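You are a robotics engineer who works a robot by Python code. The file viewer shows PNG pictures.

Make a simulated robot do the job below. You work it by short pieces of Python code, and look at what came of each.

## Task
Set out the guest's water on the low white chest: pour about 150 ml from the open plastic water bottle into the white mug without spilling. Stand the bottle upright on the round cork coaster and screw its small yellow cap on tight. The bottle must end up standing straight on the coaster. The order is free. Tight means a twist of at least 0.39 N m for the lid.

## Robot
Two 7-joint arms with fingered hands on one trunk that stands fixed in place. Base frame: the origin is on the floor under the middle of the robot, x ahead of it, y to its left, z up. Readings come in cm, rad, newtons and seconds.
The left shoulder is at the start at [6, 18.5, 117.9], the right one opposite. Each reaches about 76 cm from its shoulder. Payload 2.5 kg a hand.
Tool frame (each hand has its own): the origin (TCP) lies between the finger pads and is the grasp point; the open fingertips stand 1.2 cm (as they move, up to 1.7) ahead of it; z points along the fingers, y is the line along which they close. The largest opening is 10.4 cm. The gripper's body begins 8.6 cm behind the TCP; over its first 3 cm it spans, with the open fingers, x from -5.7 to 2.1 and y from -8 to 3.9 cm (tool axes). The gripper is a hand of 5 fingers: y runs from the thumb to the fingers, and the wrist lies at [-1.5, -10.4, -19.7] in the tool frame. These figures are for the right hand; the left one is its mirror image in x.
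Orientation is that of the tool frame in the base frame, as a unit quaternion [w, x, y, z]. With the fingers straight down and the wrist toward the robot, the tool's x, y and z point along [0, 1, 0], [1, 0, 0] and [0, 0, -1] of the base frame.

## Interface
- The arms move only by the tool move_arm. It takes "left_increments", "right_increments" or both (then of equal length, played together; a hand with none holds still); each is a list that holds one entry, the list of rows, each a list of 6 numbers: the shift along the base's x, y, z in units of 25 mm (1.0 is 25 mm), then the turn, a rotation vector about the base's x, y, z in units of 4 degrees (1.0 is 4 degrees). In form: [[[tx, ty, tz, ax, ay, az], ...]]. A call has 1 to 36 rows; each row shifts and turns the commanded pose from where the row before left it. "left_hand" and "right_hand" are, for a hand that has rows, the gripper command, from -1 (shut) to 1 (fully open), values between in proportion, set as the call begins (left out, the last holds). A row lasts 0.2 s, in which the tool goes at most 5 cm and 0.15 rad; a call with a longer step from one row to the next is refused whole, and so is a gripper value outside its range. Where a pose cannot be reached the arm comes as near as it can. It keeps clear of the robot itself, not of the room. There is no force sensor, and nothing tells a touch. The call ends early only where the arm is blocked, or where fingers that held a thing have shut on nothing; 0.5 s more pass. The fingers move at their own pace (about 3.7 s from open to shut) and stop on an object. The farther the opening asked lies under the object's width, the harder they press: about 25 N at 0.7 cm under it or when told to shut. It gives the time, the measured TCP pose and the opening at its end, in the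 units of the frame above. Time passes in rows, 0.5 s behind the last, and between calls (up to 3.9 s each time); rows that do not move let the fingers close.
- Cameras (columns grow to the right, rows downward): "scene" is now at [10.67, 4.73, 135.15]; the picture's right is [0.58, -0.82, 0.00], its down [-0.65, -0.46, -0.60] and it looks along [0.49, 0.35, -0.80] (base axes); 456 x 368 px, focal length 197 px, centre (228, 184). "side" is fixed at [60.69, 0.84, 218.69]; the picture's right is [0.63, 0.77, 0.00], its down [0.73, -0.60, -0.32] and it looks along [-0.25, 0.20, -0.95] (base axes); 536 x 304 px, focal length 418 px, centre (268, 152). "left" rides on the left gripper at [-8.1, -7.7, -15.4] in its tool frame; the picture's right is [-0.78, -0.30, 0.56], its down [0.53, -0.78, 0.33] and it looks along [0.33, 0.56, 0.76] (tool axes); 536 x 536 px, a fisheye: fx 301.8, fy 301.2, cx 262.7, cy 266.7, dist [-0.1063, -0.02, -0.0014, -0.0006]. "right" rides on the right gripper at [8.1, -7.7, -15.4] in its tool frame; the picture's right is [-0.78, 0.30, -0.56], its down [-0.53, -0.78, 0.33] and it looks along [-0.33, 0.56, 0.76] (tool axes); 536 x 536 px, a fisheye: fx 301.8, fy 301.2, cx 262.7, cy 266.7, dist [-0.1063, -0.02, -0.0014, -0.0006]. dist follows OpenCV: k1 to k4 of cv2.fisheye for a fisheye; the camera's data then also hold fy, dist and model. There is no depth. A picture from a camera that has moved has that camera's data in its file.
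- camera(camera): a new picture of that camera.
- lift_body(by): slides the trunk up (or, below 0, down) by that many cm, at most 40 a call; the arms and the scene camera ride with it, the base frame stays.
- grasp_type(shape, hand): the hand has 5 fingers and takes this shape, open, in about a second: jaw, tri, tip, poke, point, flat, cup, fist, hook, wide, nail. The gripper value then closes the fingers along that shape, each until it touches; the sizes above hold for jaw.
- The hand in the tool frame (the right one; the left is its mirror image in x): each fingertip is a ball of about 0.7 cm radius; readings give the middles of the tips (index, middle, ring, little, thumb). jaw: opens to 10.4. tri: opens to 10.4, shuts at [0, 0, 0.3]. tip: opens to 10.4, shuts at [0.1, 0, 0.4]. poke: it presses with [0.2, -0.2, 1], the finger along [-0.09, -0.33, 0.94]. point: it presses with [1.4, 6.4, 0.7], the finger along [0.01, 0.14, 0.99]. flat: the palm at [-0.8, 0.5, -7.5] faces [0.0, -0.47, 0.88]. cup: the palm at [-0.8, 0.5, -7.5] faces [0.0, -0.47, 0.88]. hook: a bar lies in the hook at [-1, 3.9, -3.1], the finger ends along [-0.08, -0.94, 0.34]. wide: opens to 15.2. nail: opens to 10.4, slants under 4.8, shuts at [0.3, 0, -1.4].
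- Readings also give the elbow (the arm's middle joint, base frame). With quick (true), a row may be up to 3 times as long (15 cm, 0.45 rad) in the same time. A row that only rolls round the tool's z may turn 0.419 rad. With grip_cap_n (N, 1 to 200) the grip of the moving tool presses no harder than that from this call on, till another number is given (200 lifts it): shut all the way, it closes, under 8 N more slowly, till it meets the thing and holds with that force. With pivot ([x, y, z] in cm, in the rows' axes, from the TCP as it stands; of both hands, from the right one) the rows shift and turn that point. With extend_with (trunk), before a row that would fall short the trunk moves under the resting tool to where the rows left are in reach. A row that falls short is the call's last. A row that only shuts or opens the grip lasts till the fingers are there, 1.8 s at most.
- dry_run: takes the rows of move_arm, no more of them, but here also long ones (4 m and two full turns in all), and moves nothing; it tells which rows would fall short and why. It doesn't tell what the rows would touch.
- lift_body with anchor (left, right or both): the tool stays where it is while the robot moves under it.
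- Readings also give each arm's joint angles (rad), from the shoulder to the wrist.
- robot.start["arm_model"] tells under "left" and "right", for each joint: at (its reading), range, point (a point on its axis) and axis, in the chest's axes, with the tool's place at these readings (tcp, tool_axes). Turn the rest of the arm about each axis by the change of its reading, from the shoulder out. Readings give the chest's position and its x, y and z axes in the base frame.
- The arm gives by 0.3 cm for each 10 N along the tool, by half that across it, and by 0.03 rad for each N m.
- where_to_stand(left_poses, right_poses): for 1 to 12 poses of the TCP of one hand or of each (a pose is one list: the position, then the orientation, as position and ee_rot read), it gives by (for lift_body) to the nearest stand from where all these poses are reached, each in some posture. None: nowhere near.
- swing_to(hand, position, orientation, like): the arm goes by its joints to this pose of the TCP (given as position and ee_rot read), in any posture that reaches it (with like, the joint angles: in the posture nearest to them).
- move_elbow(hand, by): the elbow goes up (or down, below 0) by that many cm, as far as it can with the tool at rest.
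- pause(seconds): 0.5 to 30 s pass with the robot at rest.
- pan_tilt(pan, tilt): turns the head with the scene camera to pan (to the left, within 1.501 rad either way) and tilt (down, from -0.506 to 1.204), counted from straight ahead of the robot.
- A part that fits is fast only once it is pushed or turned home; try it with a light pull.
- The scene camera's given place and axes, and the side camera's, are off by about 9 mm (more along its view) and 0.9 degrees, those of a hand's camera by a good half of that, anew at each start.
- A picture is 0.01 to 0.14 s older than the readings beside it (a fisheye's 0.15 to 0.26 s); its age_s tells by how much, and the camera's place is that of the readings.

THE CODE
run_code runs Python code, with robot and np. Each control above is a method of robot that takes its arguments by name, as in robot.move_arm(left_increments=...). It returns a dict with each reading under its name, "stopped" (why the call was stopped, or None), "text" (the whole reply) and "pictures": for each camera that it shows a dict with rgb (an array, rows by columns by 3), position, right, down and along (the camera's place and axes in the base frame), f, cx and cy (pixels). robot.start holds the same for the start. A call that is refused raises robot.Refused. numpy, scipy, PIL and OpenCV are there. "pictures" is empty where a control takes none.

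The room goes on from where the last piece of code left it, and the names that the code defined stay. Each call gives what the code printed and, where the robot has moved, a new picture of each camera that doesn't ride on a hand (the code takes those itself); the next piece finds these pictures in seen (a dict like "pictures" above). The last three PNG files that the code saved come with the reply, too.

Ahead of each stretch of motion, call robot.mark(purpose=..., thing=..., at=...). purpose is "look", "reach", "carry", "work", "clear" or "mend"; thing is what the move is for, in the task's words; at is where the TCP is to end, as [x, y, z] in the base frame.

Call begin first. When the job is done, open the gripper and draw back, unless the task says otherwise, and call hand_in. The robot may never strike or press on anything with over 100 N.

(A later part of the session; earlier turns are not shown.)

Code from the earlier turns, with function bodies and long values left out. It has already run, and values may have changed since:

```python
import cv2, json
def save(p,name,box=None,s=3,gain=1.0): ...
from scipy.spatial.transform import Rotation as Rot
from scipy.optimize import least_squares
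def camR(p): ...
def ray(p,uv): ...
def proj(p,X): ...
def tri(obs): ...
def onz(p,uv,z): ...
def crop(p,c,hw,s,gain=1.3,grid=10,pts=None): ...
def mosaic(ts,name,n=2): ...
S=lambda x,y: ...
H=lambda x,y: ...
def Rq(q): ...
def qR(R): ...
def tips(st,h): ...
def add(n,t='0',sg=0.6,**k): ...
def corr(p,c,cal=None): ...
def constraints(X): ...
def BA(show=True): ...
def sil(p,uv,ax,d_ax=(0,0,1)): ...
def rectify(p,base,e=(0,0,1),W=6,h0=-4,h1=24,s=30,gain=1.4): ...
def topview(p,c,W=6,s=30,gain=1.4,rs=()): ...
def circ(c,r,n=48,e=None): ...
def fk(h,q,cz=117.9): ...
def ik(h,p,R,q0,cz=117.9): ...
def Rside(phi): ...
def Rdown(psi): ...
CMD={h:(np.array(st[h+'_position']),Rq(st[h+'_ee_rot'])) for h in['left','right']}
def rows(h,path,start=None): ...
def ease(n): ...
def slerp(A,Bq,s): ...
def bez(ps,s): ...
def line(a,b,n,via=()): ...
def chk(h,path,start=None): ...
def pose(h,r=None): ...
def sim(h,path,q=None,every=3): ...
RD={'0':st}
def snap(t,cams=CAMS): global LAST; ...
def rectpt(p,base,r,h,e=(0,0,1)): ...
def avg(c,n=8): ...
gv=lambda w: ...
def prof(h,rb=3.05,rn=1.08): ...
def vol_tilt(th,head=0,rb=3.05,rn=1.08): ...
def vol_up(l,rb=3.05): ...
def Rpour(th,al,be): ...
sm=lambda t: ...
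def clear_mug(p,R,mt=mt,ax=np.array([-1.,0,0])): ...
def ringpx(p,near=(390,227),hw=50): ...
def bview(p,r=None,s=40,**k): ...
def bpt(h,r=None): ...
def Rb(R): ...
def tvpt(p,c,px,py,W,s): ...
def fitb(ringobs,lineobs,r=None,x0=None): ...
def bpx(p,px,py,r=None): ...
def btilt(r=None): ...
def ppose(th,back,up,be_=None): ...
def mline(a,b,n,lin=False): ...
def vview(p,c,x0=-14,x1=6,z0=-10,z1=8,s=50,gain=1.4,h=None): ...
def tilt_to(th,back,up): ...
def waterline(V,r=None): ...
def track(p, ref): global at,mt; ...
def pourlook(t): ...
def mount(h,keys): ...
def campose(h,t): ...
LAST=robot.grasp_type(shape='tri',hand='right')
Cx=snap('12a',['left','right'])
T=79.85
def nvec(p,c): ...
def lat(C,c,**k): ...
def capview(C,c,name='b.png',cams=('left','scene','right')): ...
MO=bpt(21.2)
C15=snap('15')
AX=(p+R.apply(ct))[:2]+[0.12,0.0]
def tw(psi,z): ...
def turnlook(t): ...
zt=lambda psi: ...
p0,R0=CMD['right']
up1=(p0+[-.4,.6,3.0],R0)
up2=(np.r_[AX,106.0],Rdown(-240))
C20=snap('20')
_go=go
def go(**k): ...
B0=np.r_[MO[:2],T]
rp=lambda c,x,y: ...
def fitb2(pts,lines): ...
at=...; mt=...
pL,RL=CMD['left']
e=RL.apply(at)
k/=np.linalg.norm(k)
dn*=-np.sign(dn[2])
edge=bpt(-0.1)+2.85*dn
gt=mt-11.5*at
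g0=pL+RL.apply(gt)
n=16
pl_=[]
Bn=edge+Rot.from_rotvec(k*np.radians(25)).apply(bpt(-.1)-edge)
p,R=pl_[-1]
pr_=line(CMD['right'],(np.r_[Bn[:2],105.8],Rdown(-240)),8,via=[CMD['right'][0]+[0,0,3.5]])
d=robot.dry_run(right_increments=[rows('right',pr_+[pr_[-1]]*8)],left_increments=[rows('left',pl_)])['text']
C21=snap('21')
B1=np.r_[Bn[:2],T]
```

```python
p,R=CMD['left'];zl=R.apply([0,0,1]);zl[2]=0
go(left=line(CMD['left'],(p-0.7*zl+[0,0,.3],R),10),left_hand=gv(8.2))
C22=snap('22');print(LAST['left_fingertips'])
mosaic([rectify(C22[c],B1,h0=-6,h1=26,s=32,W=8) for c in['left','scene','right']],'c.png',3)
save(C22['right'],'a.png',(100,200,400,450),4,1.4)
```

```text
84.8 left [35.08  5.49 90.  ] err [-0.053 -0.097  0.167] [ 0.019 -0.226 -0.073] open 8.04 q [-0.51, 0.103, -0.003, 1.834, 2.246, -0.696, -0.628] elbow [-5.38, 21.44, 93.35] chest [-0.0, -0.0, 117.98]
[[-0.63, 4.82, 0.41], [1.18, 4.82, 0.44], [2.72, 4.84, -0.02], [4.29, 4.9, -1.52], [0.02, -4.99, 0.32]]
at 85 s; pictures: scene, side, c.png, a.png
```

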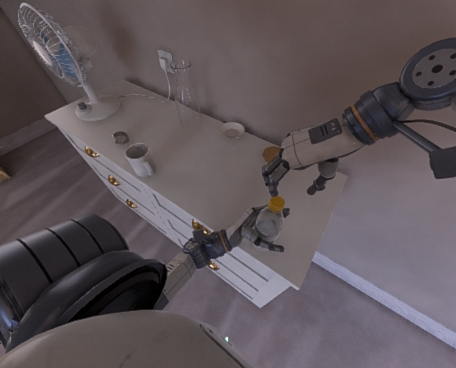

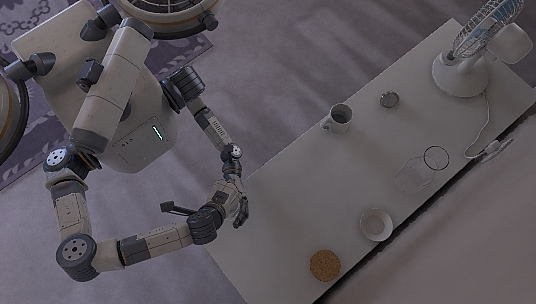

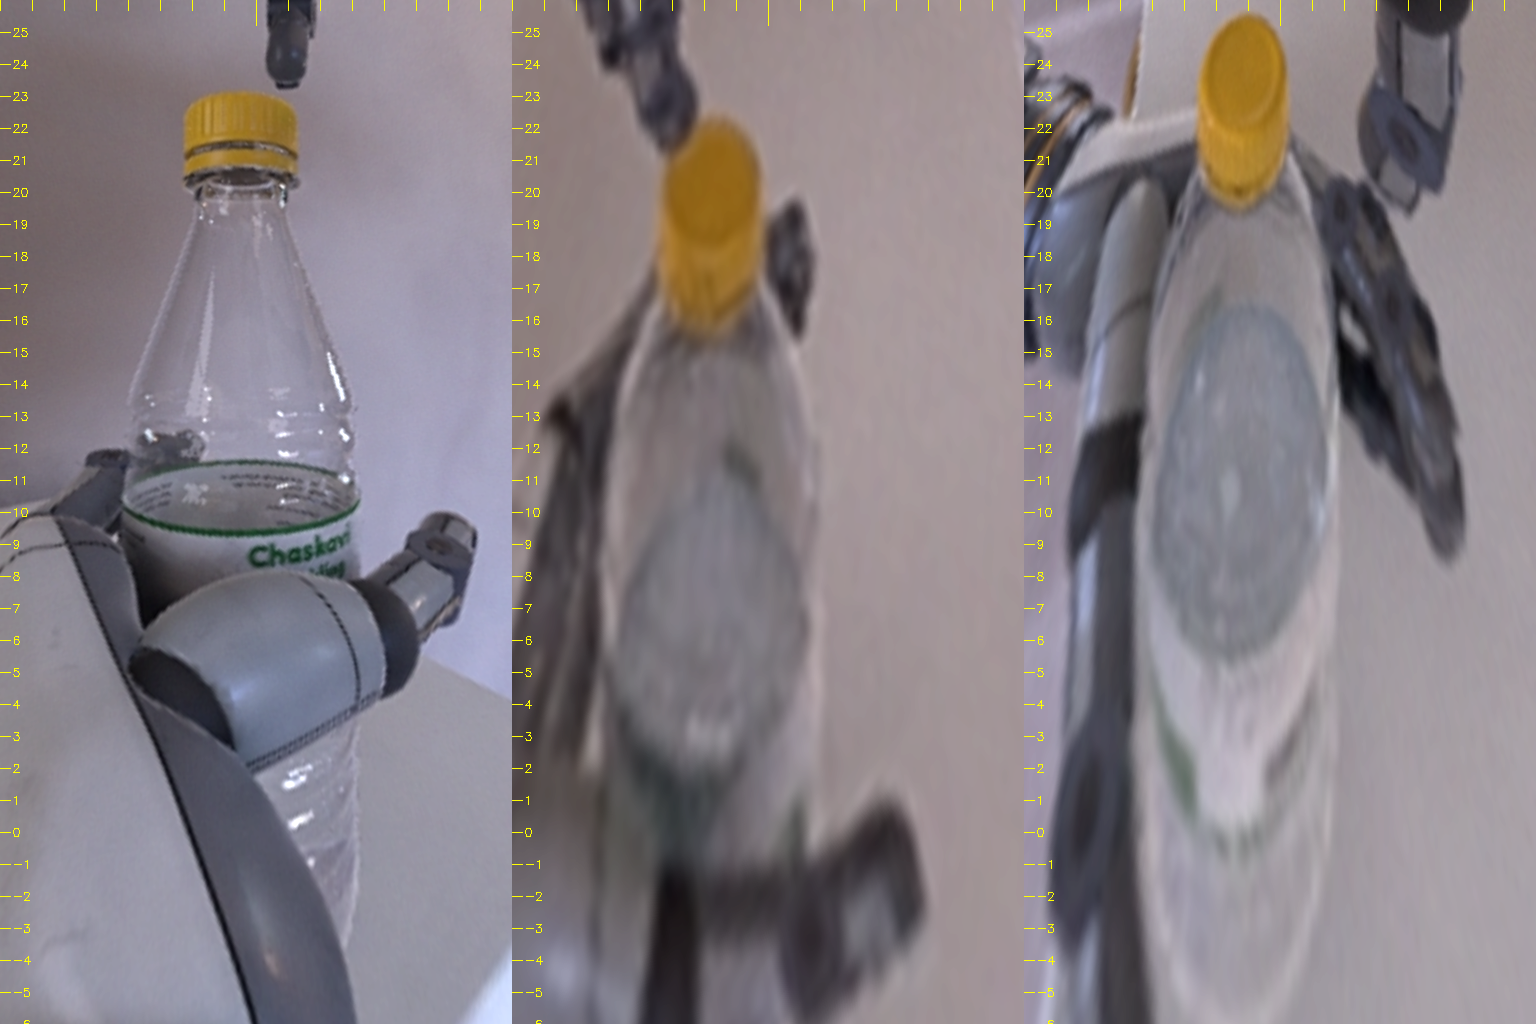

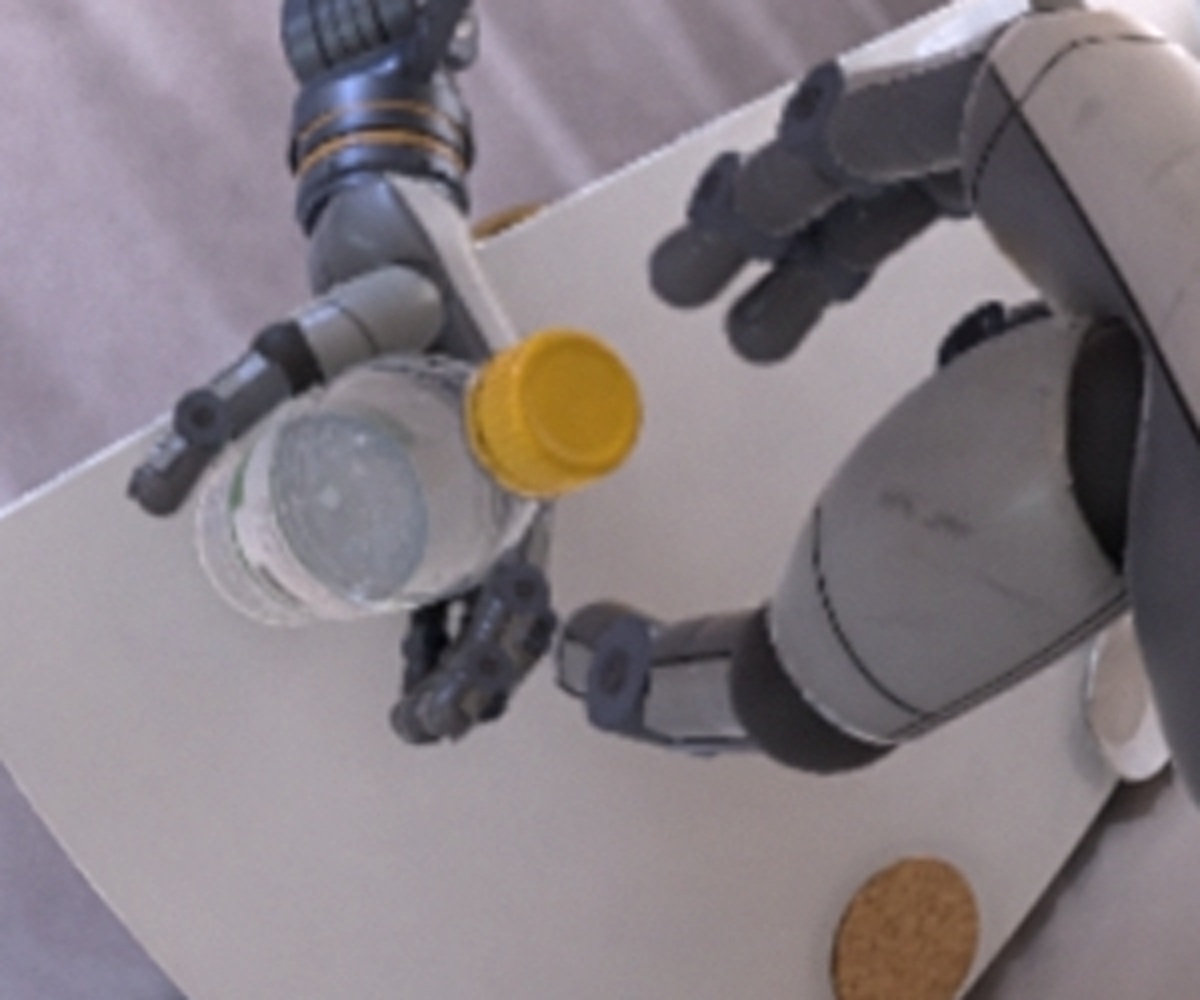

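```python
rp=lambda c,x,y:rectpt(C22[c],B1,(x%512-256)/32,26-y/32)
mt,at=fitb2([(C22['left'],rp('left',241,167),19.85,1),(C22['scene'],rp('scene',713,182),21.6,1),(C22['right'],rp('right',1246,72),21.6,1),(C22['right'],rp('right',1240,482),6.7,2)],[(C22['left'],rp('left',241,500),.05),(C22['scene'],rp('scene',712,500),.2),(C22['right'],rp('right',1234,800),.1)])
print(mt,at,btilt(),bpt(21.2),bpt(0),mt-11*at)
B2=np.r_[bpt(19)[:2],T]
Rg2=Rside(-72);pg2=B2+[0,0,10.4]-Rg2.apply([0,0.2,-3.5])+[0.07,0.07,0]
pa=line(CMD['left'],(pg2,Rg2),7)
for p,R in pa[::2]: print([np.round(R.inv().apply(B2+[0,0,h]-p),2) for h in(12,5)])
robot.mark(purpose='mend',thing='plastic water bottle',at=pg2.tolist())
go(left=pa)
go(left=[CMD['left']],left_hand=-1);go(left=[CMD['left']]*3)
C23=snap('23');print(LAST['left_fingertips'])
mosaic([rectify(C23[c],B2,h0=-6,h1=26,s=32,W=8) for c in['left','scene','right']],'c.png',3)
save(C23['right'],'a.png',(100,200,400,450),4,1.4)
```

```text
fit res [-0.305 -0.09   1.56  -0.957 -0.375 -0.848 -0.836  0.046  0.348 -0.619  0.134]
[-11.748   1.152  -1.905] [-0.985  0.114  0.129] (np.float64(0.9418557784899227), np.float64(-39.684582809110765)) [ 33.968   8.548 101.505] [33.7    8.771 80.308] [-0.912 -0.102 -3.324]
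[array([-2.34,  0.05, -2.99]), array([ 4.59, -0.63, -3.74])]
[array([-2.08,  0.06, -3.17]), array([ 4.89, -0.37, -3.65])]
[array([-1.76,  0.09, -3.37]), array([ 5.24, -0.05, -3.53])]
[array([-1.6 ,  0.11, -3.46]), array([ 5.4 ,  0.11, -3.46])]
86.5 left [34.85  5.16 90.25] err [-0.051 -0.091  0.   ] [ 0.244 -0.077  0.058] open 8.04 q [-0.553, 0.318, -0.131, 2.016, 2.154, -0.387, -0.417] elbow [-5.96, 26.76, 94.77] chest [0.01, 0.01, 117.87]
90.0 left [34.85  5.12 90.3 ] err [-0.051 -0.131  0.05 ] [ 0.31  -0.125 -0.102] open 2.77 q [-0.553, 0.314, -0.131, 2.016, 2.154, -0.389, -0.421] elbow [-5.9, 26.51, 94.77] chest [0.01, -0.0, 117.87]
90.8 left [34.81  5.11 90.3 ] err [-0.091 -0.141  0.05 ] [ 0.292 -0.012  0.011] open 2.67 q [-0.555, 0.316, -0.131, 2.018, 2.152, -0.387, -0.419] elbow [-5.9, 26.51, 94.77] chest [0.0, -0.0, 117.87]
[[-0.46, 1.52, 0.2], [1.07, 0.36, 0.2], [2.7, 0.99, -0.05], [4.31, 4.2, -1.21], [-0.15, -2.46, 0.17]]
at 91 s; pictures: scene, side, c.png, a.png
```

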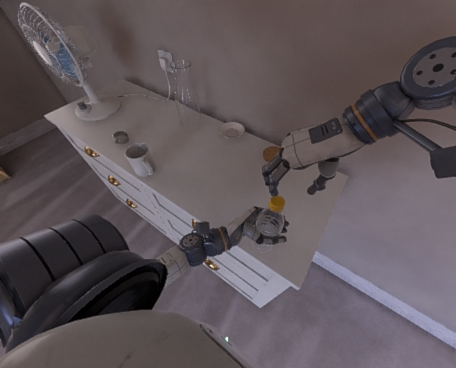

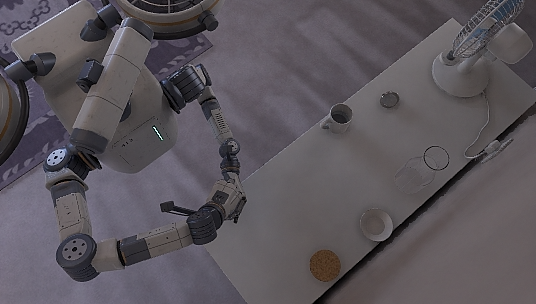

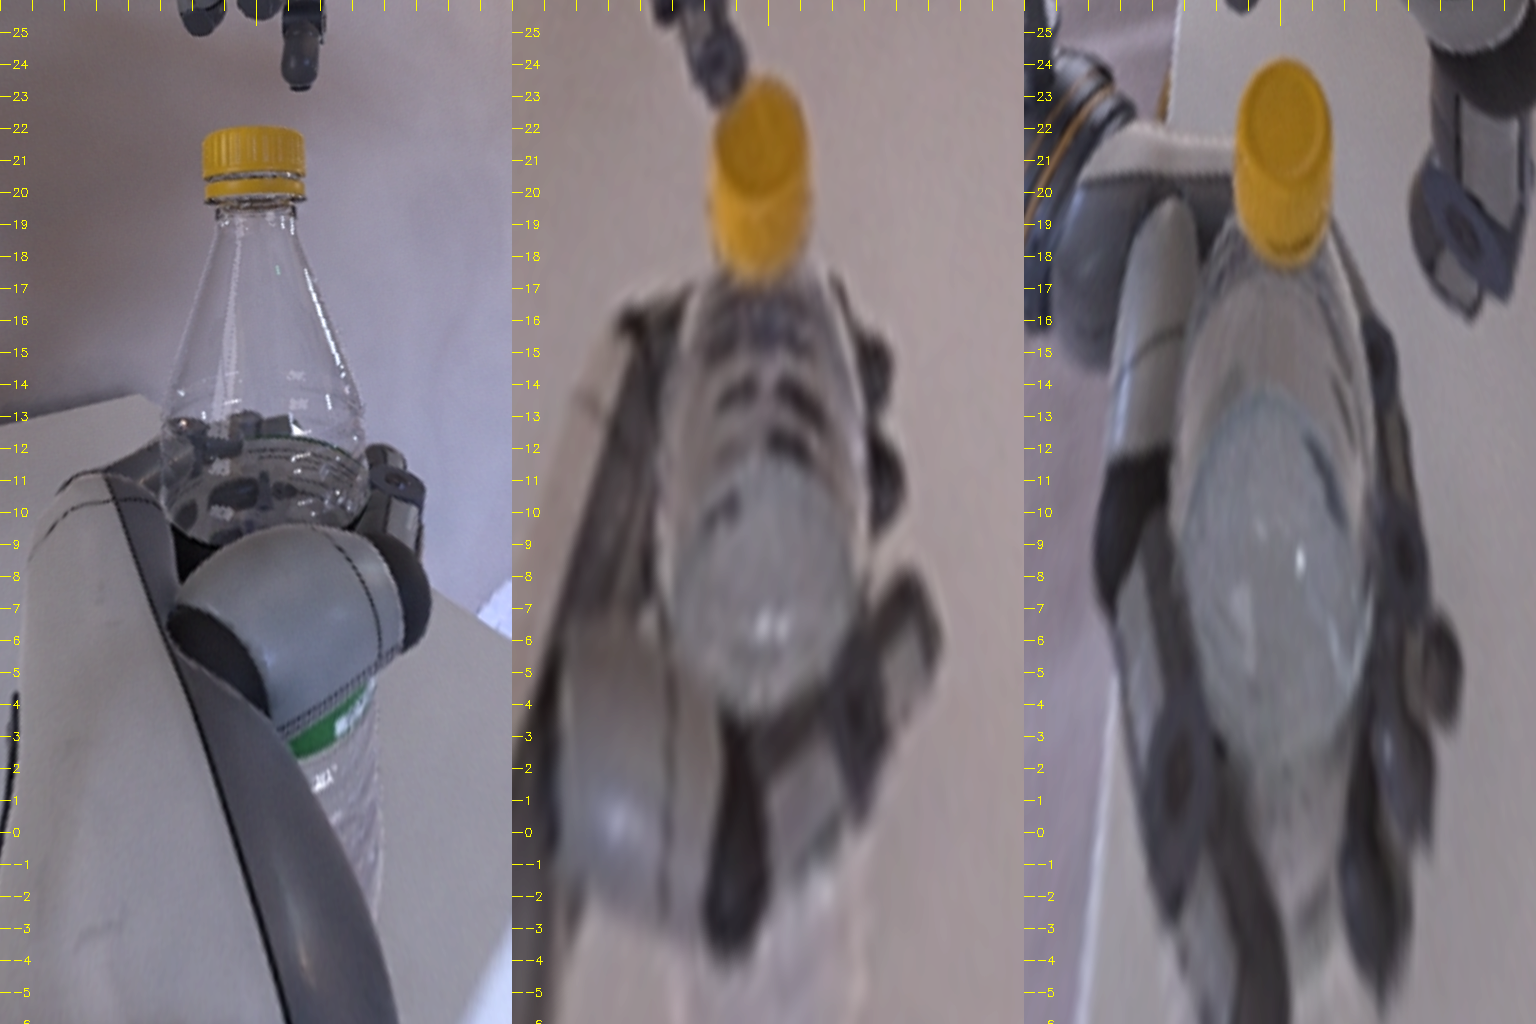

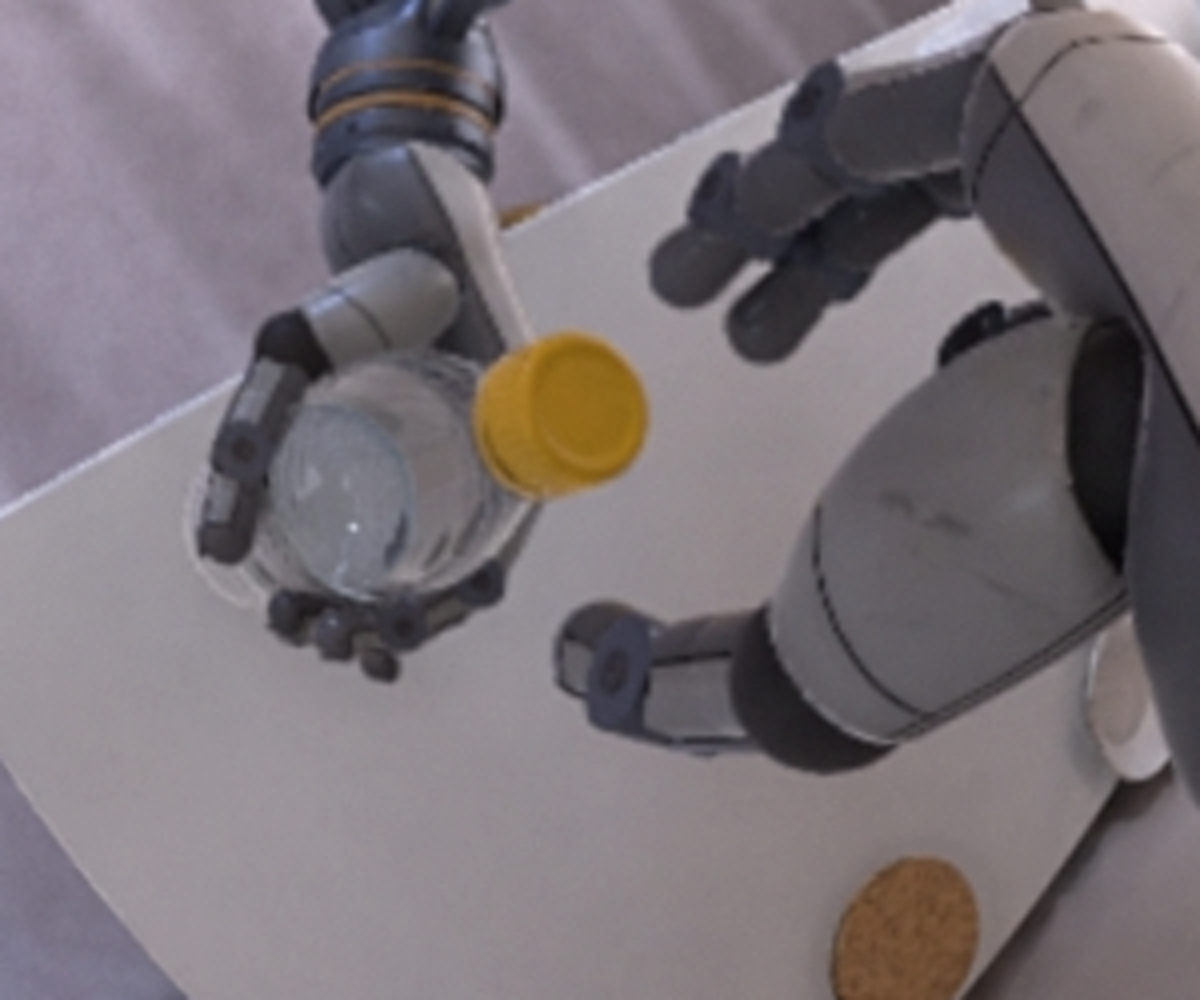

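```python
rp=lambda c,x,y:rectpt(C23[c],B2,(x%512-256)/32,26-y/32)
mt,at=fitb2([(C23['left'],rp('left',255,190),19.85,1),(C23['scene'],rp('scene',762,137),21.6,1.5),(C23['right'],rp('right',1286,119),21.6,1),(C23['right'],rp('right',1268,580),6.7,2)],[(C23['left'],rp('left',265,460),.05),(C23['scene'],rp('scene',763,480),.2),(C23['right'],rp('right',1274,480),.1)])
print(mt,at,btilt(),bpt(21.2),bpt(0),mt-11*at)
pm_,Rm_=pose('left');e=Rm_.apply(at);dR=Rot.align_vectors([[0,0,1]],[e])[0];c=bpt(10)
p,R=CMD['left'];newm=c+dR.apply(bpt(21.2)-c);dz=101.3-newm[2]-0.35
L=(c+dR.apply(p-c)+[0,0,dz],dR*R);print(dz)
AX=newm[:2]-[0.05,0.03];MO=np.r_[newm[:2],101.3]
robot.mark(purpose='reach',thing='small yellow cap',at=tw(-235,101.35)[0].tolist())
go(left=line(CMD['left'],L,5),right=line(CMD['right'],tw(-235,101.35),9,via=[np.r_[AX,105]]))
C24=snap('24');print(LAST['left_fingertips'],LAST['right_fingertips'])
mosaic([rectify(C24[c],np.r_[MO[:2],T],h0=-6,h1=26,s=32,W=8) for c in['left','scene','right']],'c.png',3)
capview(C24,MO)
mosaic([crop(C['right'],(268,317),60,5,1.5) for C in(C24,C15,Cx)],'a.png',3)
```

```text
fit res [ 0.008 -1.417  0.613 -0.466 -2.102 -0.009 -2.091  0.667  0.728 -1.026  0.887]
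[-10.987   0.402  -3.657] [-0.999  0.046 -0.01 ] (np.float64(2.5433027965976547), np.float64(24.183742565527112)) [ 34.06    8.656 101.305] [33.202  8.27  80.126] [ 0.001 -0.102 -3.552]
-0.3660056851339334
93.0 left [34.84  5.19 90.19] err [-0.056 -0.058  0.312] [-0.005  0.162  0.078] open 2.71 q [-0.555, 0.276, -0.108, 1.997, 2.157, -0.436, -0.473] elbow [-6.06, 25.57, 94.53] chest [-0.02, -0.0, 117.88]
93.0 right [ 33.6    8.47 101.47] err [ 0.112 -0.05   0.12 ] [-0.219 -0.069 -0.087] open 5.14 q [1.864, 0.25, -1.817, 1.593, -0.714, 1.042, 2.042] elbow [31.42, -23.16, 124.7] chest [-0.02, -0.0, 117.88]
[[-0.56, 1.41, 0.1], [1.07, 0.36, 0.2], [2.7, 0.99, -0.05], [4.22, 4.28, -1.32], [-0.15, -2.34, 0.04]] [[0.9, 3.27, 0.43], [-0.92, 3.29, 0.4], [-2.48, -0.71, -5.58], [-3.67, -0.73, -6.19], [0.01, -3.41, 0.34]]
at 93 s; pictures: scene, side, c.png, b.png, a.png
```

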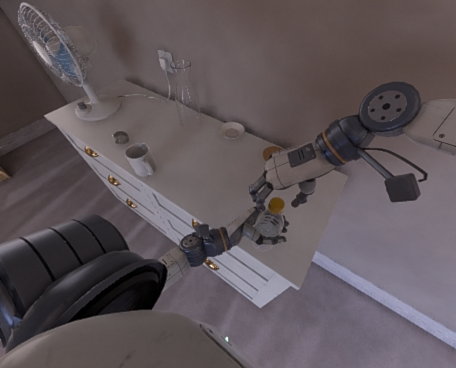

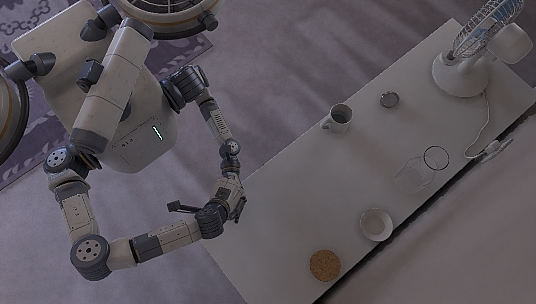

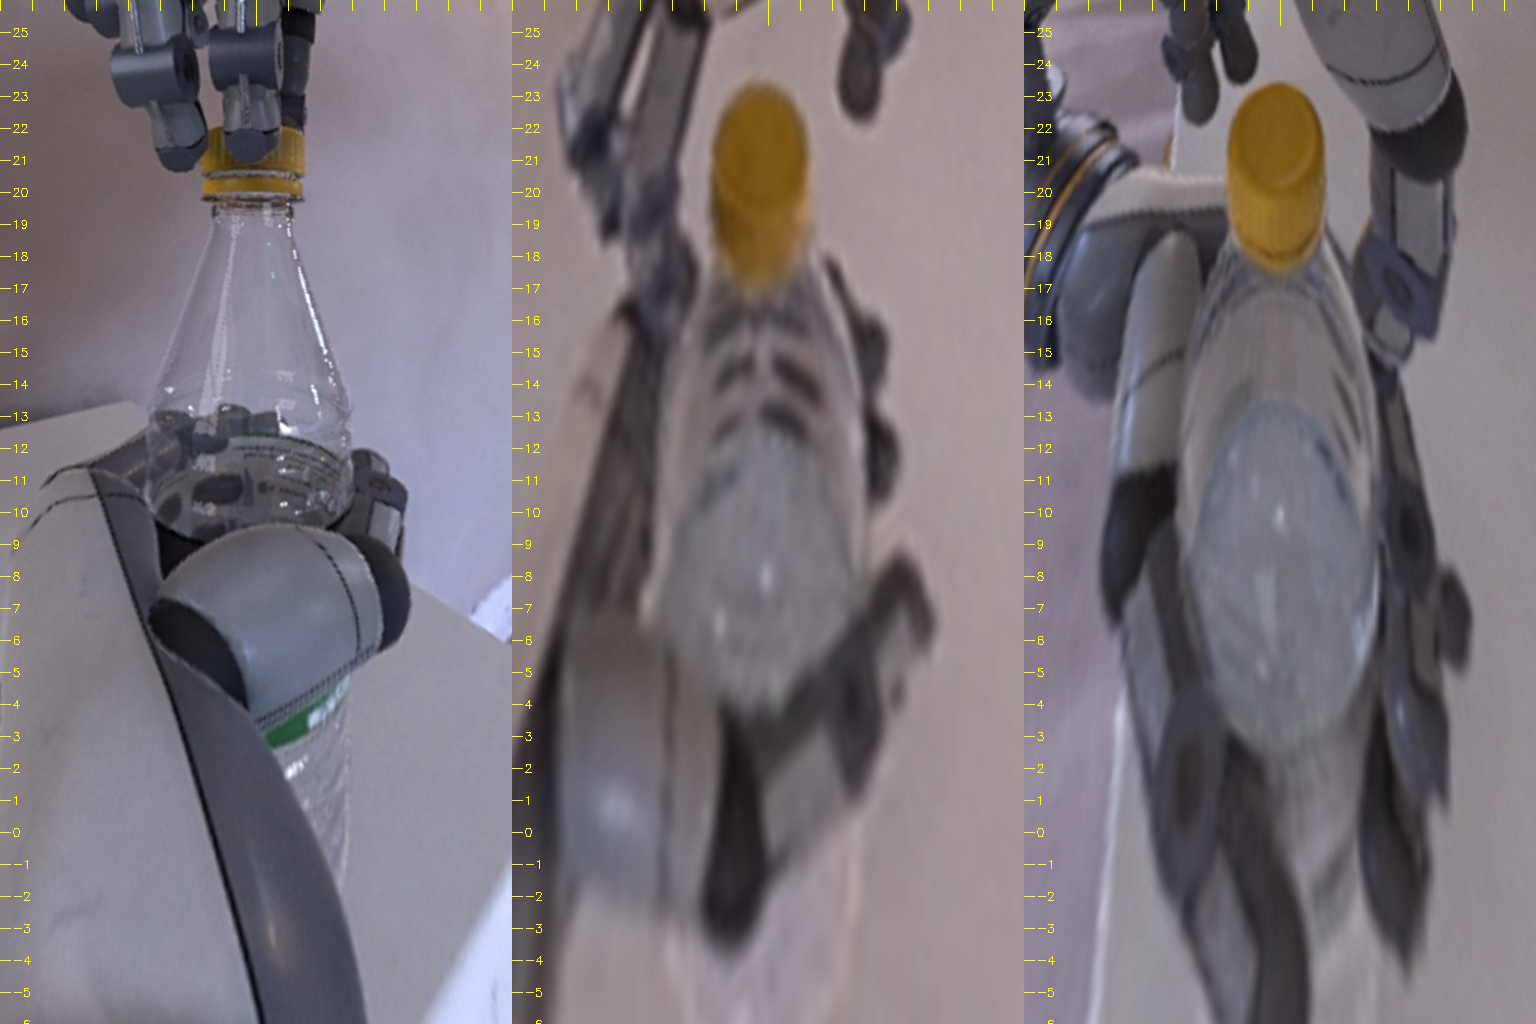

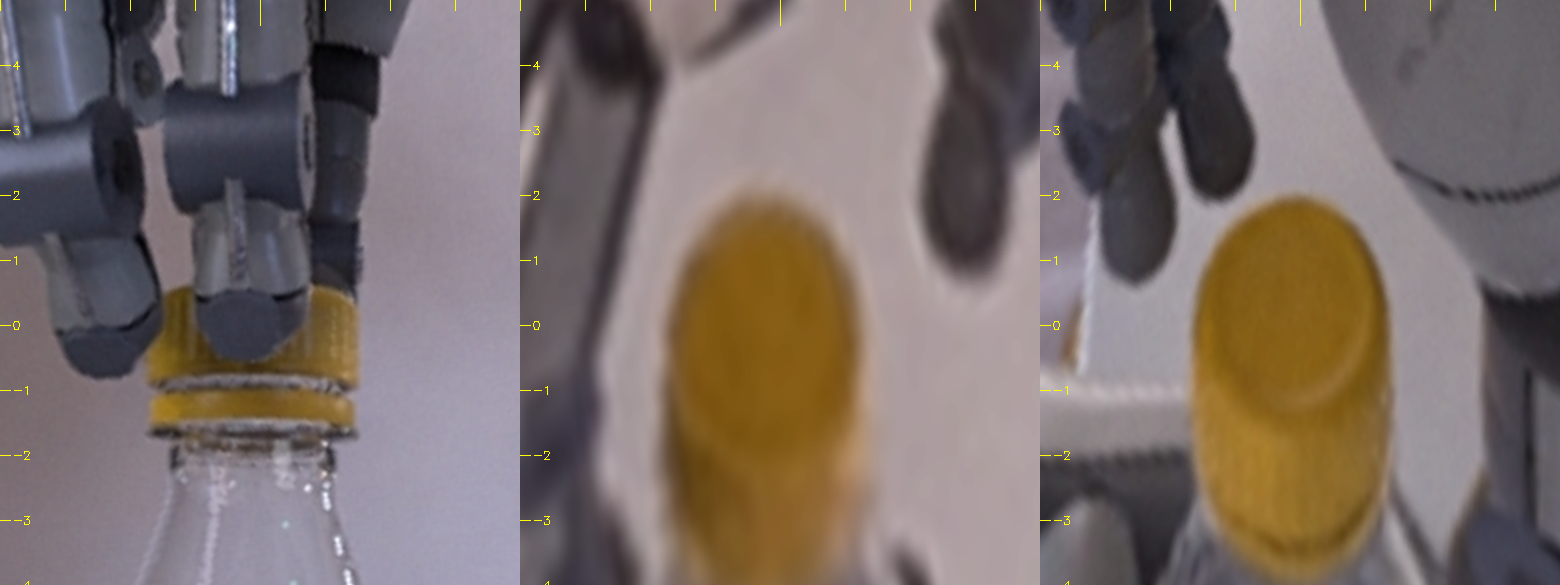

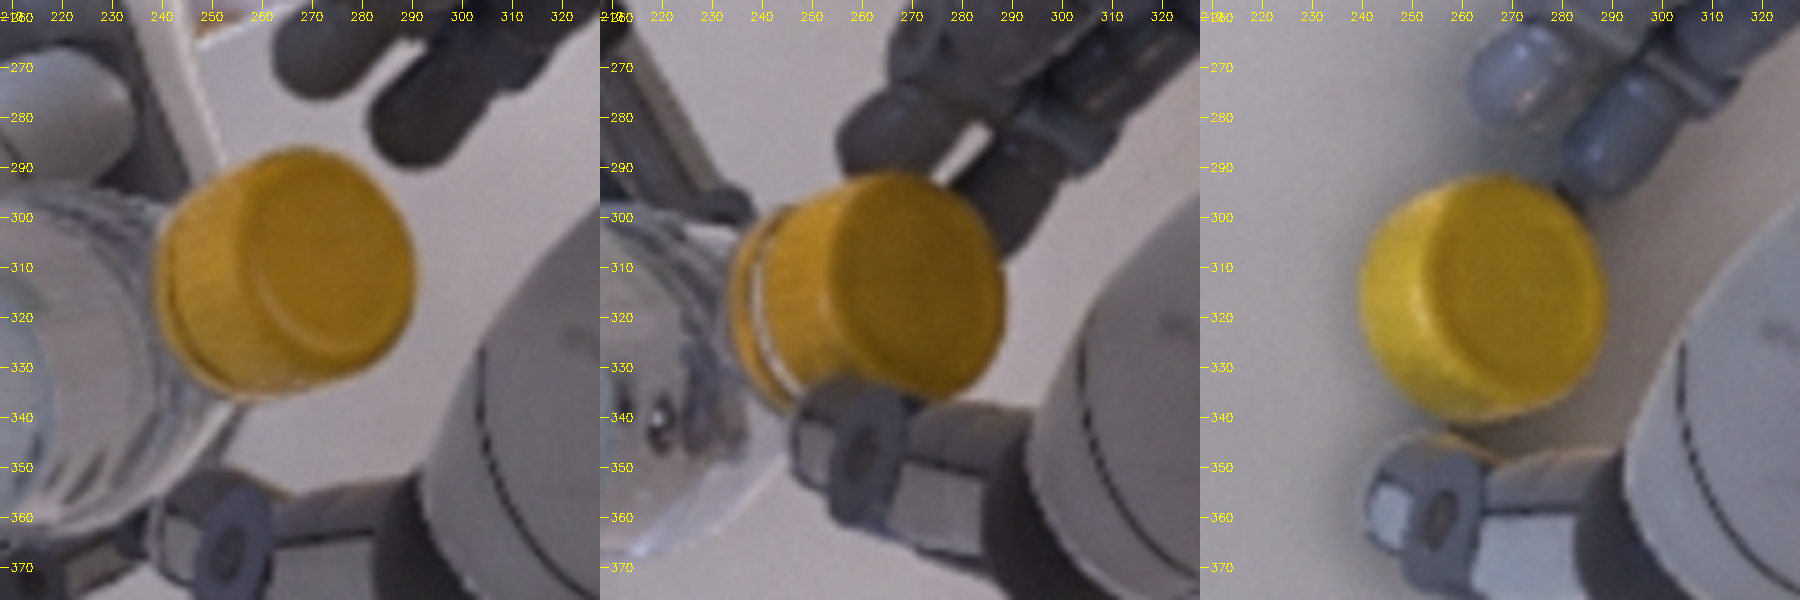

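```python
dv=onz(C24['right'],(273,308.6),101.8)-onz(C24['right'],(271.5,313.5),101.8);print(dv)
AX=AX+dv[:2];ZT=101.28
L=(CMD['left'][0]+[0,0,-.15],CMD['left'][1])
go(left=[L],right=line(CMD['right'],tw(-235,ZT),2)+[tw(-235,ZT)]*7,right_hand=-1)
C25=snap('25');print(LAST['left_fingertips'],LAST['right_fingertips'])
def bgmotion(pa,pb,show=None):
    ga=cv2.cvtColor(pa['rgb'],cv2.COLOR_RGB2GRAY);gb=cv2.cvtColor(pb['rgb'],cv2.COLOR_RGB2GRAY)
    pts=cv2.goodFeaturesToTrack(ga,150,0.01,5,mask=MASK);q,stt,_=cv2.calcOpticalFlowPyrLK(ga,gb,pts,None,winSize=(13,13),maxLevel=1)
    pts=pts[stt==1];q=q[stt==1];o=pa['position'];D=np.array([ray(pa,u)[1] for u in pts]);D2=np.array([ray(pa,u)[1] for u in q])
    W=[]
    for u,d in zip(pts,D):
        w=onz(pa,u,80);W.append(w if d[2]<0 and 27<w[0]<75 and -6.5<w[1]<125 else o+d*200)
    W=np.array(W);tc=pose('left')[0]
    def f(x):
        R=Rot.from_rotvec(x[:3]);o2=tc+R.apply(o-tc)+x[3:];v=R.inv().apply(W-o2);v/=np.linalg.norm(v,axis=1)[:,None]
        return np.r_[((v-D2)*300).ravel(),x[3:]/0.5]
    s=least_squares(f,np.zeros(6),loss='soft_l1',f_scale=.3)
    return np.degrees(s.x[:3]),s.x[3:],len(pts),np.median(np.abs(s.fun))
MASK=np.zeros((536,536),np.uint8);cv2.circle(MASK,(263,267),262,255,-1);m2=np.zeros_like(MASK);m2[:200,:225]=1;m2[410:,215:]=1;m2[280:,370:]=1;m2[450:,130:]=1;MASK*=m2
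robot.mark(purpose='work',thing='screw the small yellow cap tight',at=tw(-247,ZT)[0].tolist())
go(right=[tw(s,ZT) for s in np.linspace(-235,-247,5)[1:]])
C26=snap('26');print(LAST['left_fingertips'],LAST['right_fingertips'])
print('left give',bgmotion(C25['left'],C26['left']),np.degrees((pose('left')[1]*pose('left',RD['25'])[1].inv()).as_rotvec()))
def tview(C): return [crop(C['right'],(268,317),50,5,1.5),rectify(C['left'],MO,W=5,h0=-5,h1=5,s=50,gain=1.5),crop(C['left'],(240,320),125,2,1.5,0)]
mosaic(tview(C25)+tview(C26),'a.png',3)
im=C26['left']['rgb'].copy();im[MASK==0]//=2;save(im,'b.png',None,1.5,1.3)
```

```text
[-0.213  0.276  0.   ]
95.3 left [34.87  5.21 90.18] err [-0.026 -0.038  0.452] [-0.09   0.324  0.125] open 2.72 q [-0.553, 0.279, -0.11, 1.995, 2.157, -0.433, -0.466] elbow [-5.93, 25.85, 94.85] chest [-0.04, -0.01, 117.88]
95.3 right [ 33.33   8.69 101.28] err [ 0.055 -0.107  0.   ] [-0.328 -0.103 -0.087] open 2.24 q [1.864, 0.244, -1.817, 1.599, -0.714, 1.035, 2.049] elbow [31.8, -23.35, 124.8] chest [-0.04, -0.01, 117.88]
[[-0.6, 1.55, 0.18], [0.98, 0.39, 0.21], [2.63, 0.94, -0.21], [4.34, 4.24, -1.14], [-0.16, -2.49, 0.06]] [[0.92, 1.82, 0.39], [-1.01, 1.85, 0.37], [-2.55, -0.69, -6.14], [-3.68, -0.8, -6.65], [-0.05, -1.95, 0.28]]
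96.7 right [ 33.28   8.78 101.36] err [-0.017 -0.029  0.08 ] [-0.181  0.314  0.317] open 2.1 q [1.929, 0.288, -1.878, 1.705, -0.747, 0.867, 2.255] elbow [30.95, -24.13, 126.41] chest [-0.04, -0.04, 117.88]
[[-0.6, 1.55, 0.18], [1.04, 0.48, 0.19], [2.63, 0.94, -0.21], [4.25, 4.29, -1.32], [-0.1, -2.4, 0.1]] [[0.94, 1.59, 0.28], [-1.01, 1.85, 0.37], [-2.51, -0.44, -6.6], [-3.78, -0.66, -6.91], [-0.27, -2.09, 0.21]]
left give (array([-0.01 , -0.046, -0.181]), array([ 0.008,  0.005, -0.022]), 150, np.float64(0.11755125401866628)) [ 0.019  0.295 -0.402]
at 97 s; pictures: scene, side, a.png, b.png
```

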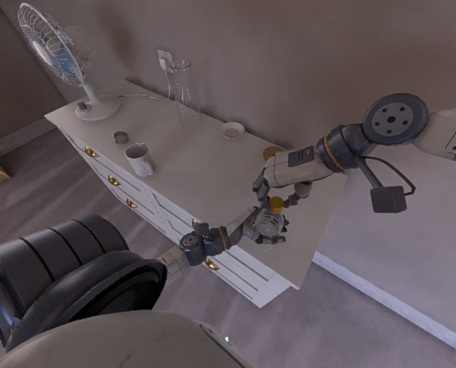

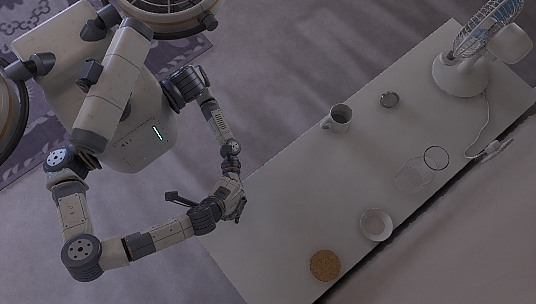

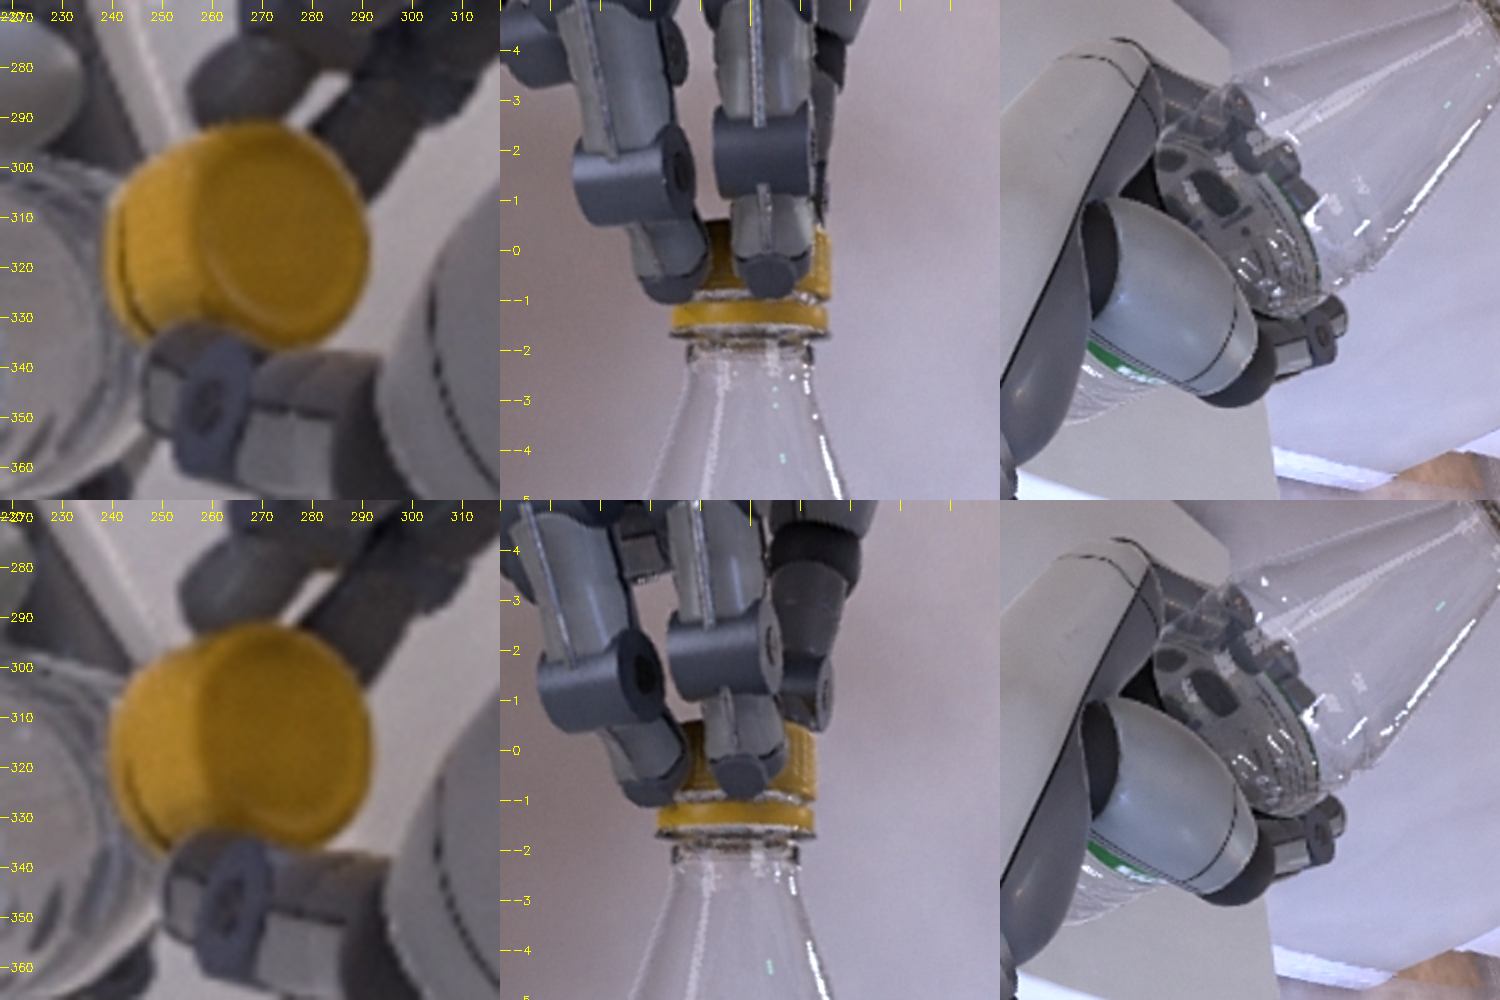

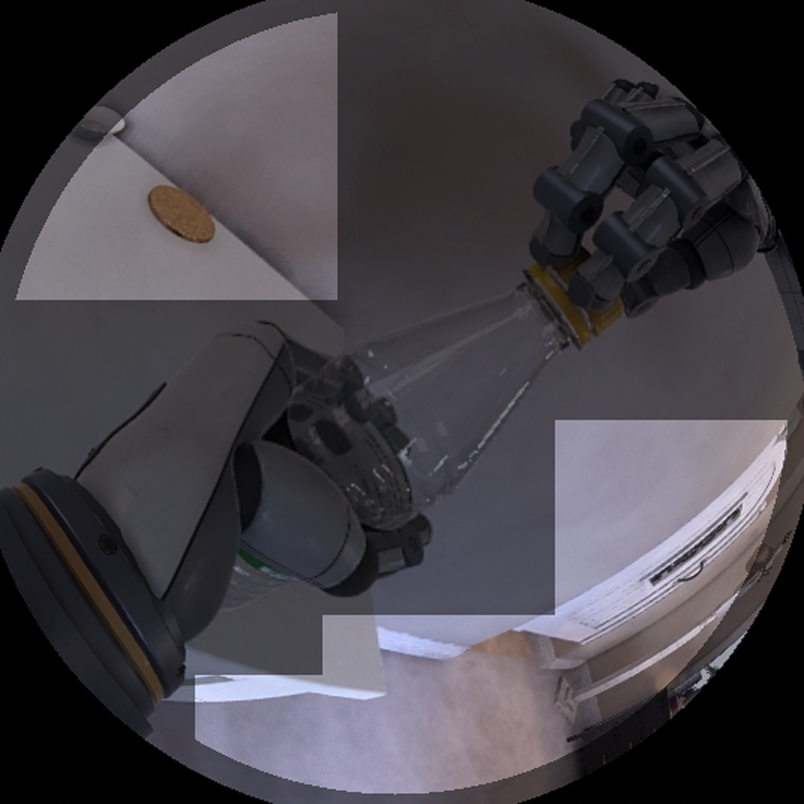

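```python
PSI=-247
def step(d,t):
    global PSI
    go(right=[tw(s,ZT) for s in np.linspace(PSI,PSI-d,4)[1:]]);PSI-=d
    C=snap(t);print(LAST['left_fingertips'],LAST['right_fingertips'])
    print('left give',bgmotion(C25['left'],C['left']),np.degrees((pose('left')[1]*pose('left',RD['25'])[1].inv()).as_rotvec()))
    return C
C27=step(8,'27')
mosaic(tview(C26)+tview(C27),'a.png',3)
mosaic([crop(C['left'],(205,385),30,8,1.6,10) for C in(C25,C26,C27)]+[rectify(C['scene'],MO,W=6,h0=-9,h1=3,s=40) for C in(C25,C26,C27)],'b.png',3)
```

```text
97.8 right [ 33.3    8.83 101.34] err [-0.013  0.016  0.06 ] [-0.045  0.341  0.515] open 2.05 q [1.988, 0.309, -1.932, 1.784, -0.775, 0.747, 2.407] elbow [30.41, -25.01, 127.75] chest [-0.04, -0.02, 117.88]
[[-0.58, 1.5, 0.23], [1.04, 0.48, 0.19], [2.63, 0.94, -0.21], [4.27, 4.4, -1.23], [0.01, -2.41, 0.15]] [[0.89, 1.62, 0.32], [-0.87, 1.82, 0.43], [-2.51, -0.44, -6.6], [-3.78, -0.66, -6.91], [-0.5, -2.0, 0.16]]
left give (array([ 0.117, -0.092, -0.727]), array([-0.107, -0.05 , -0.082]), 149, np.float64(0.19198476585180757)) [ 0.109  0.138 -0.807]
at 98 s; pictures: scene, side, a.png, b.png
```

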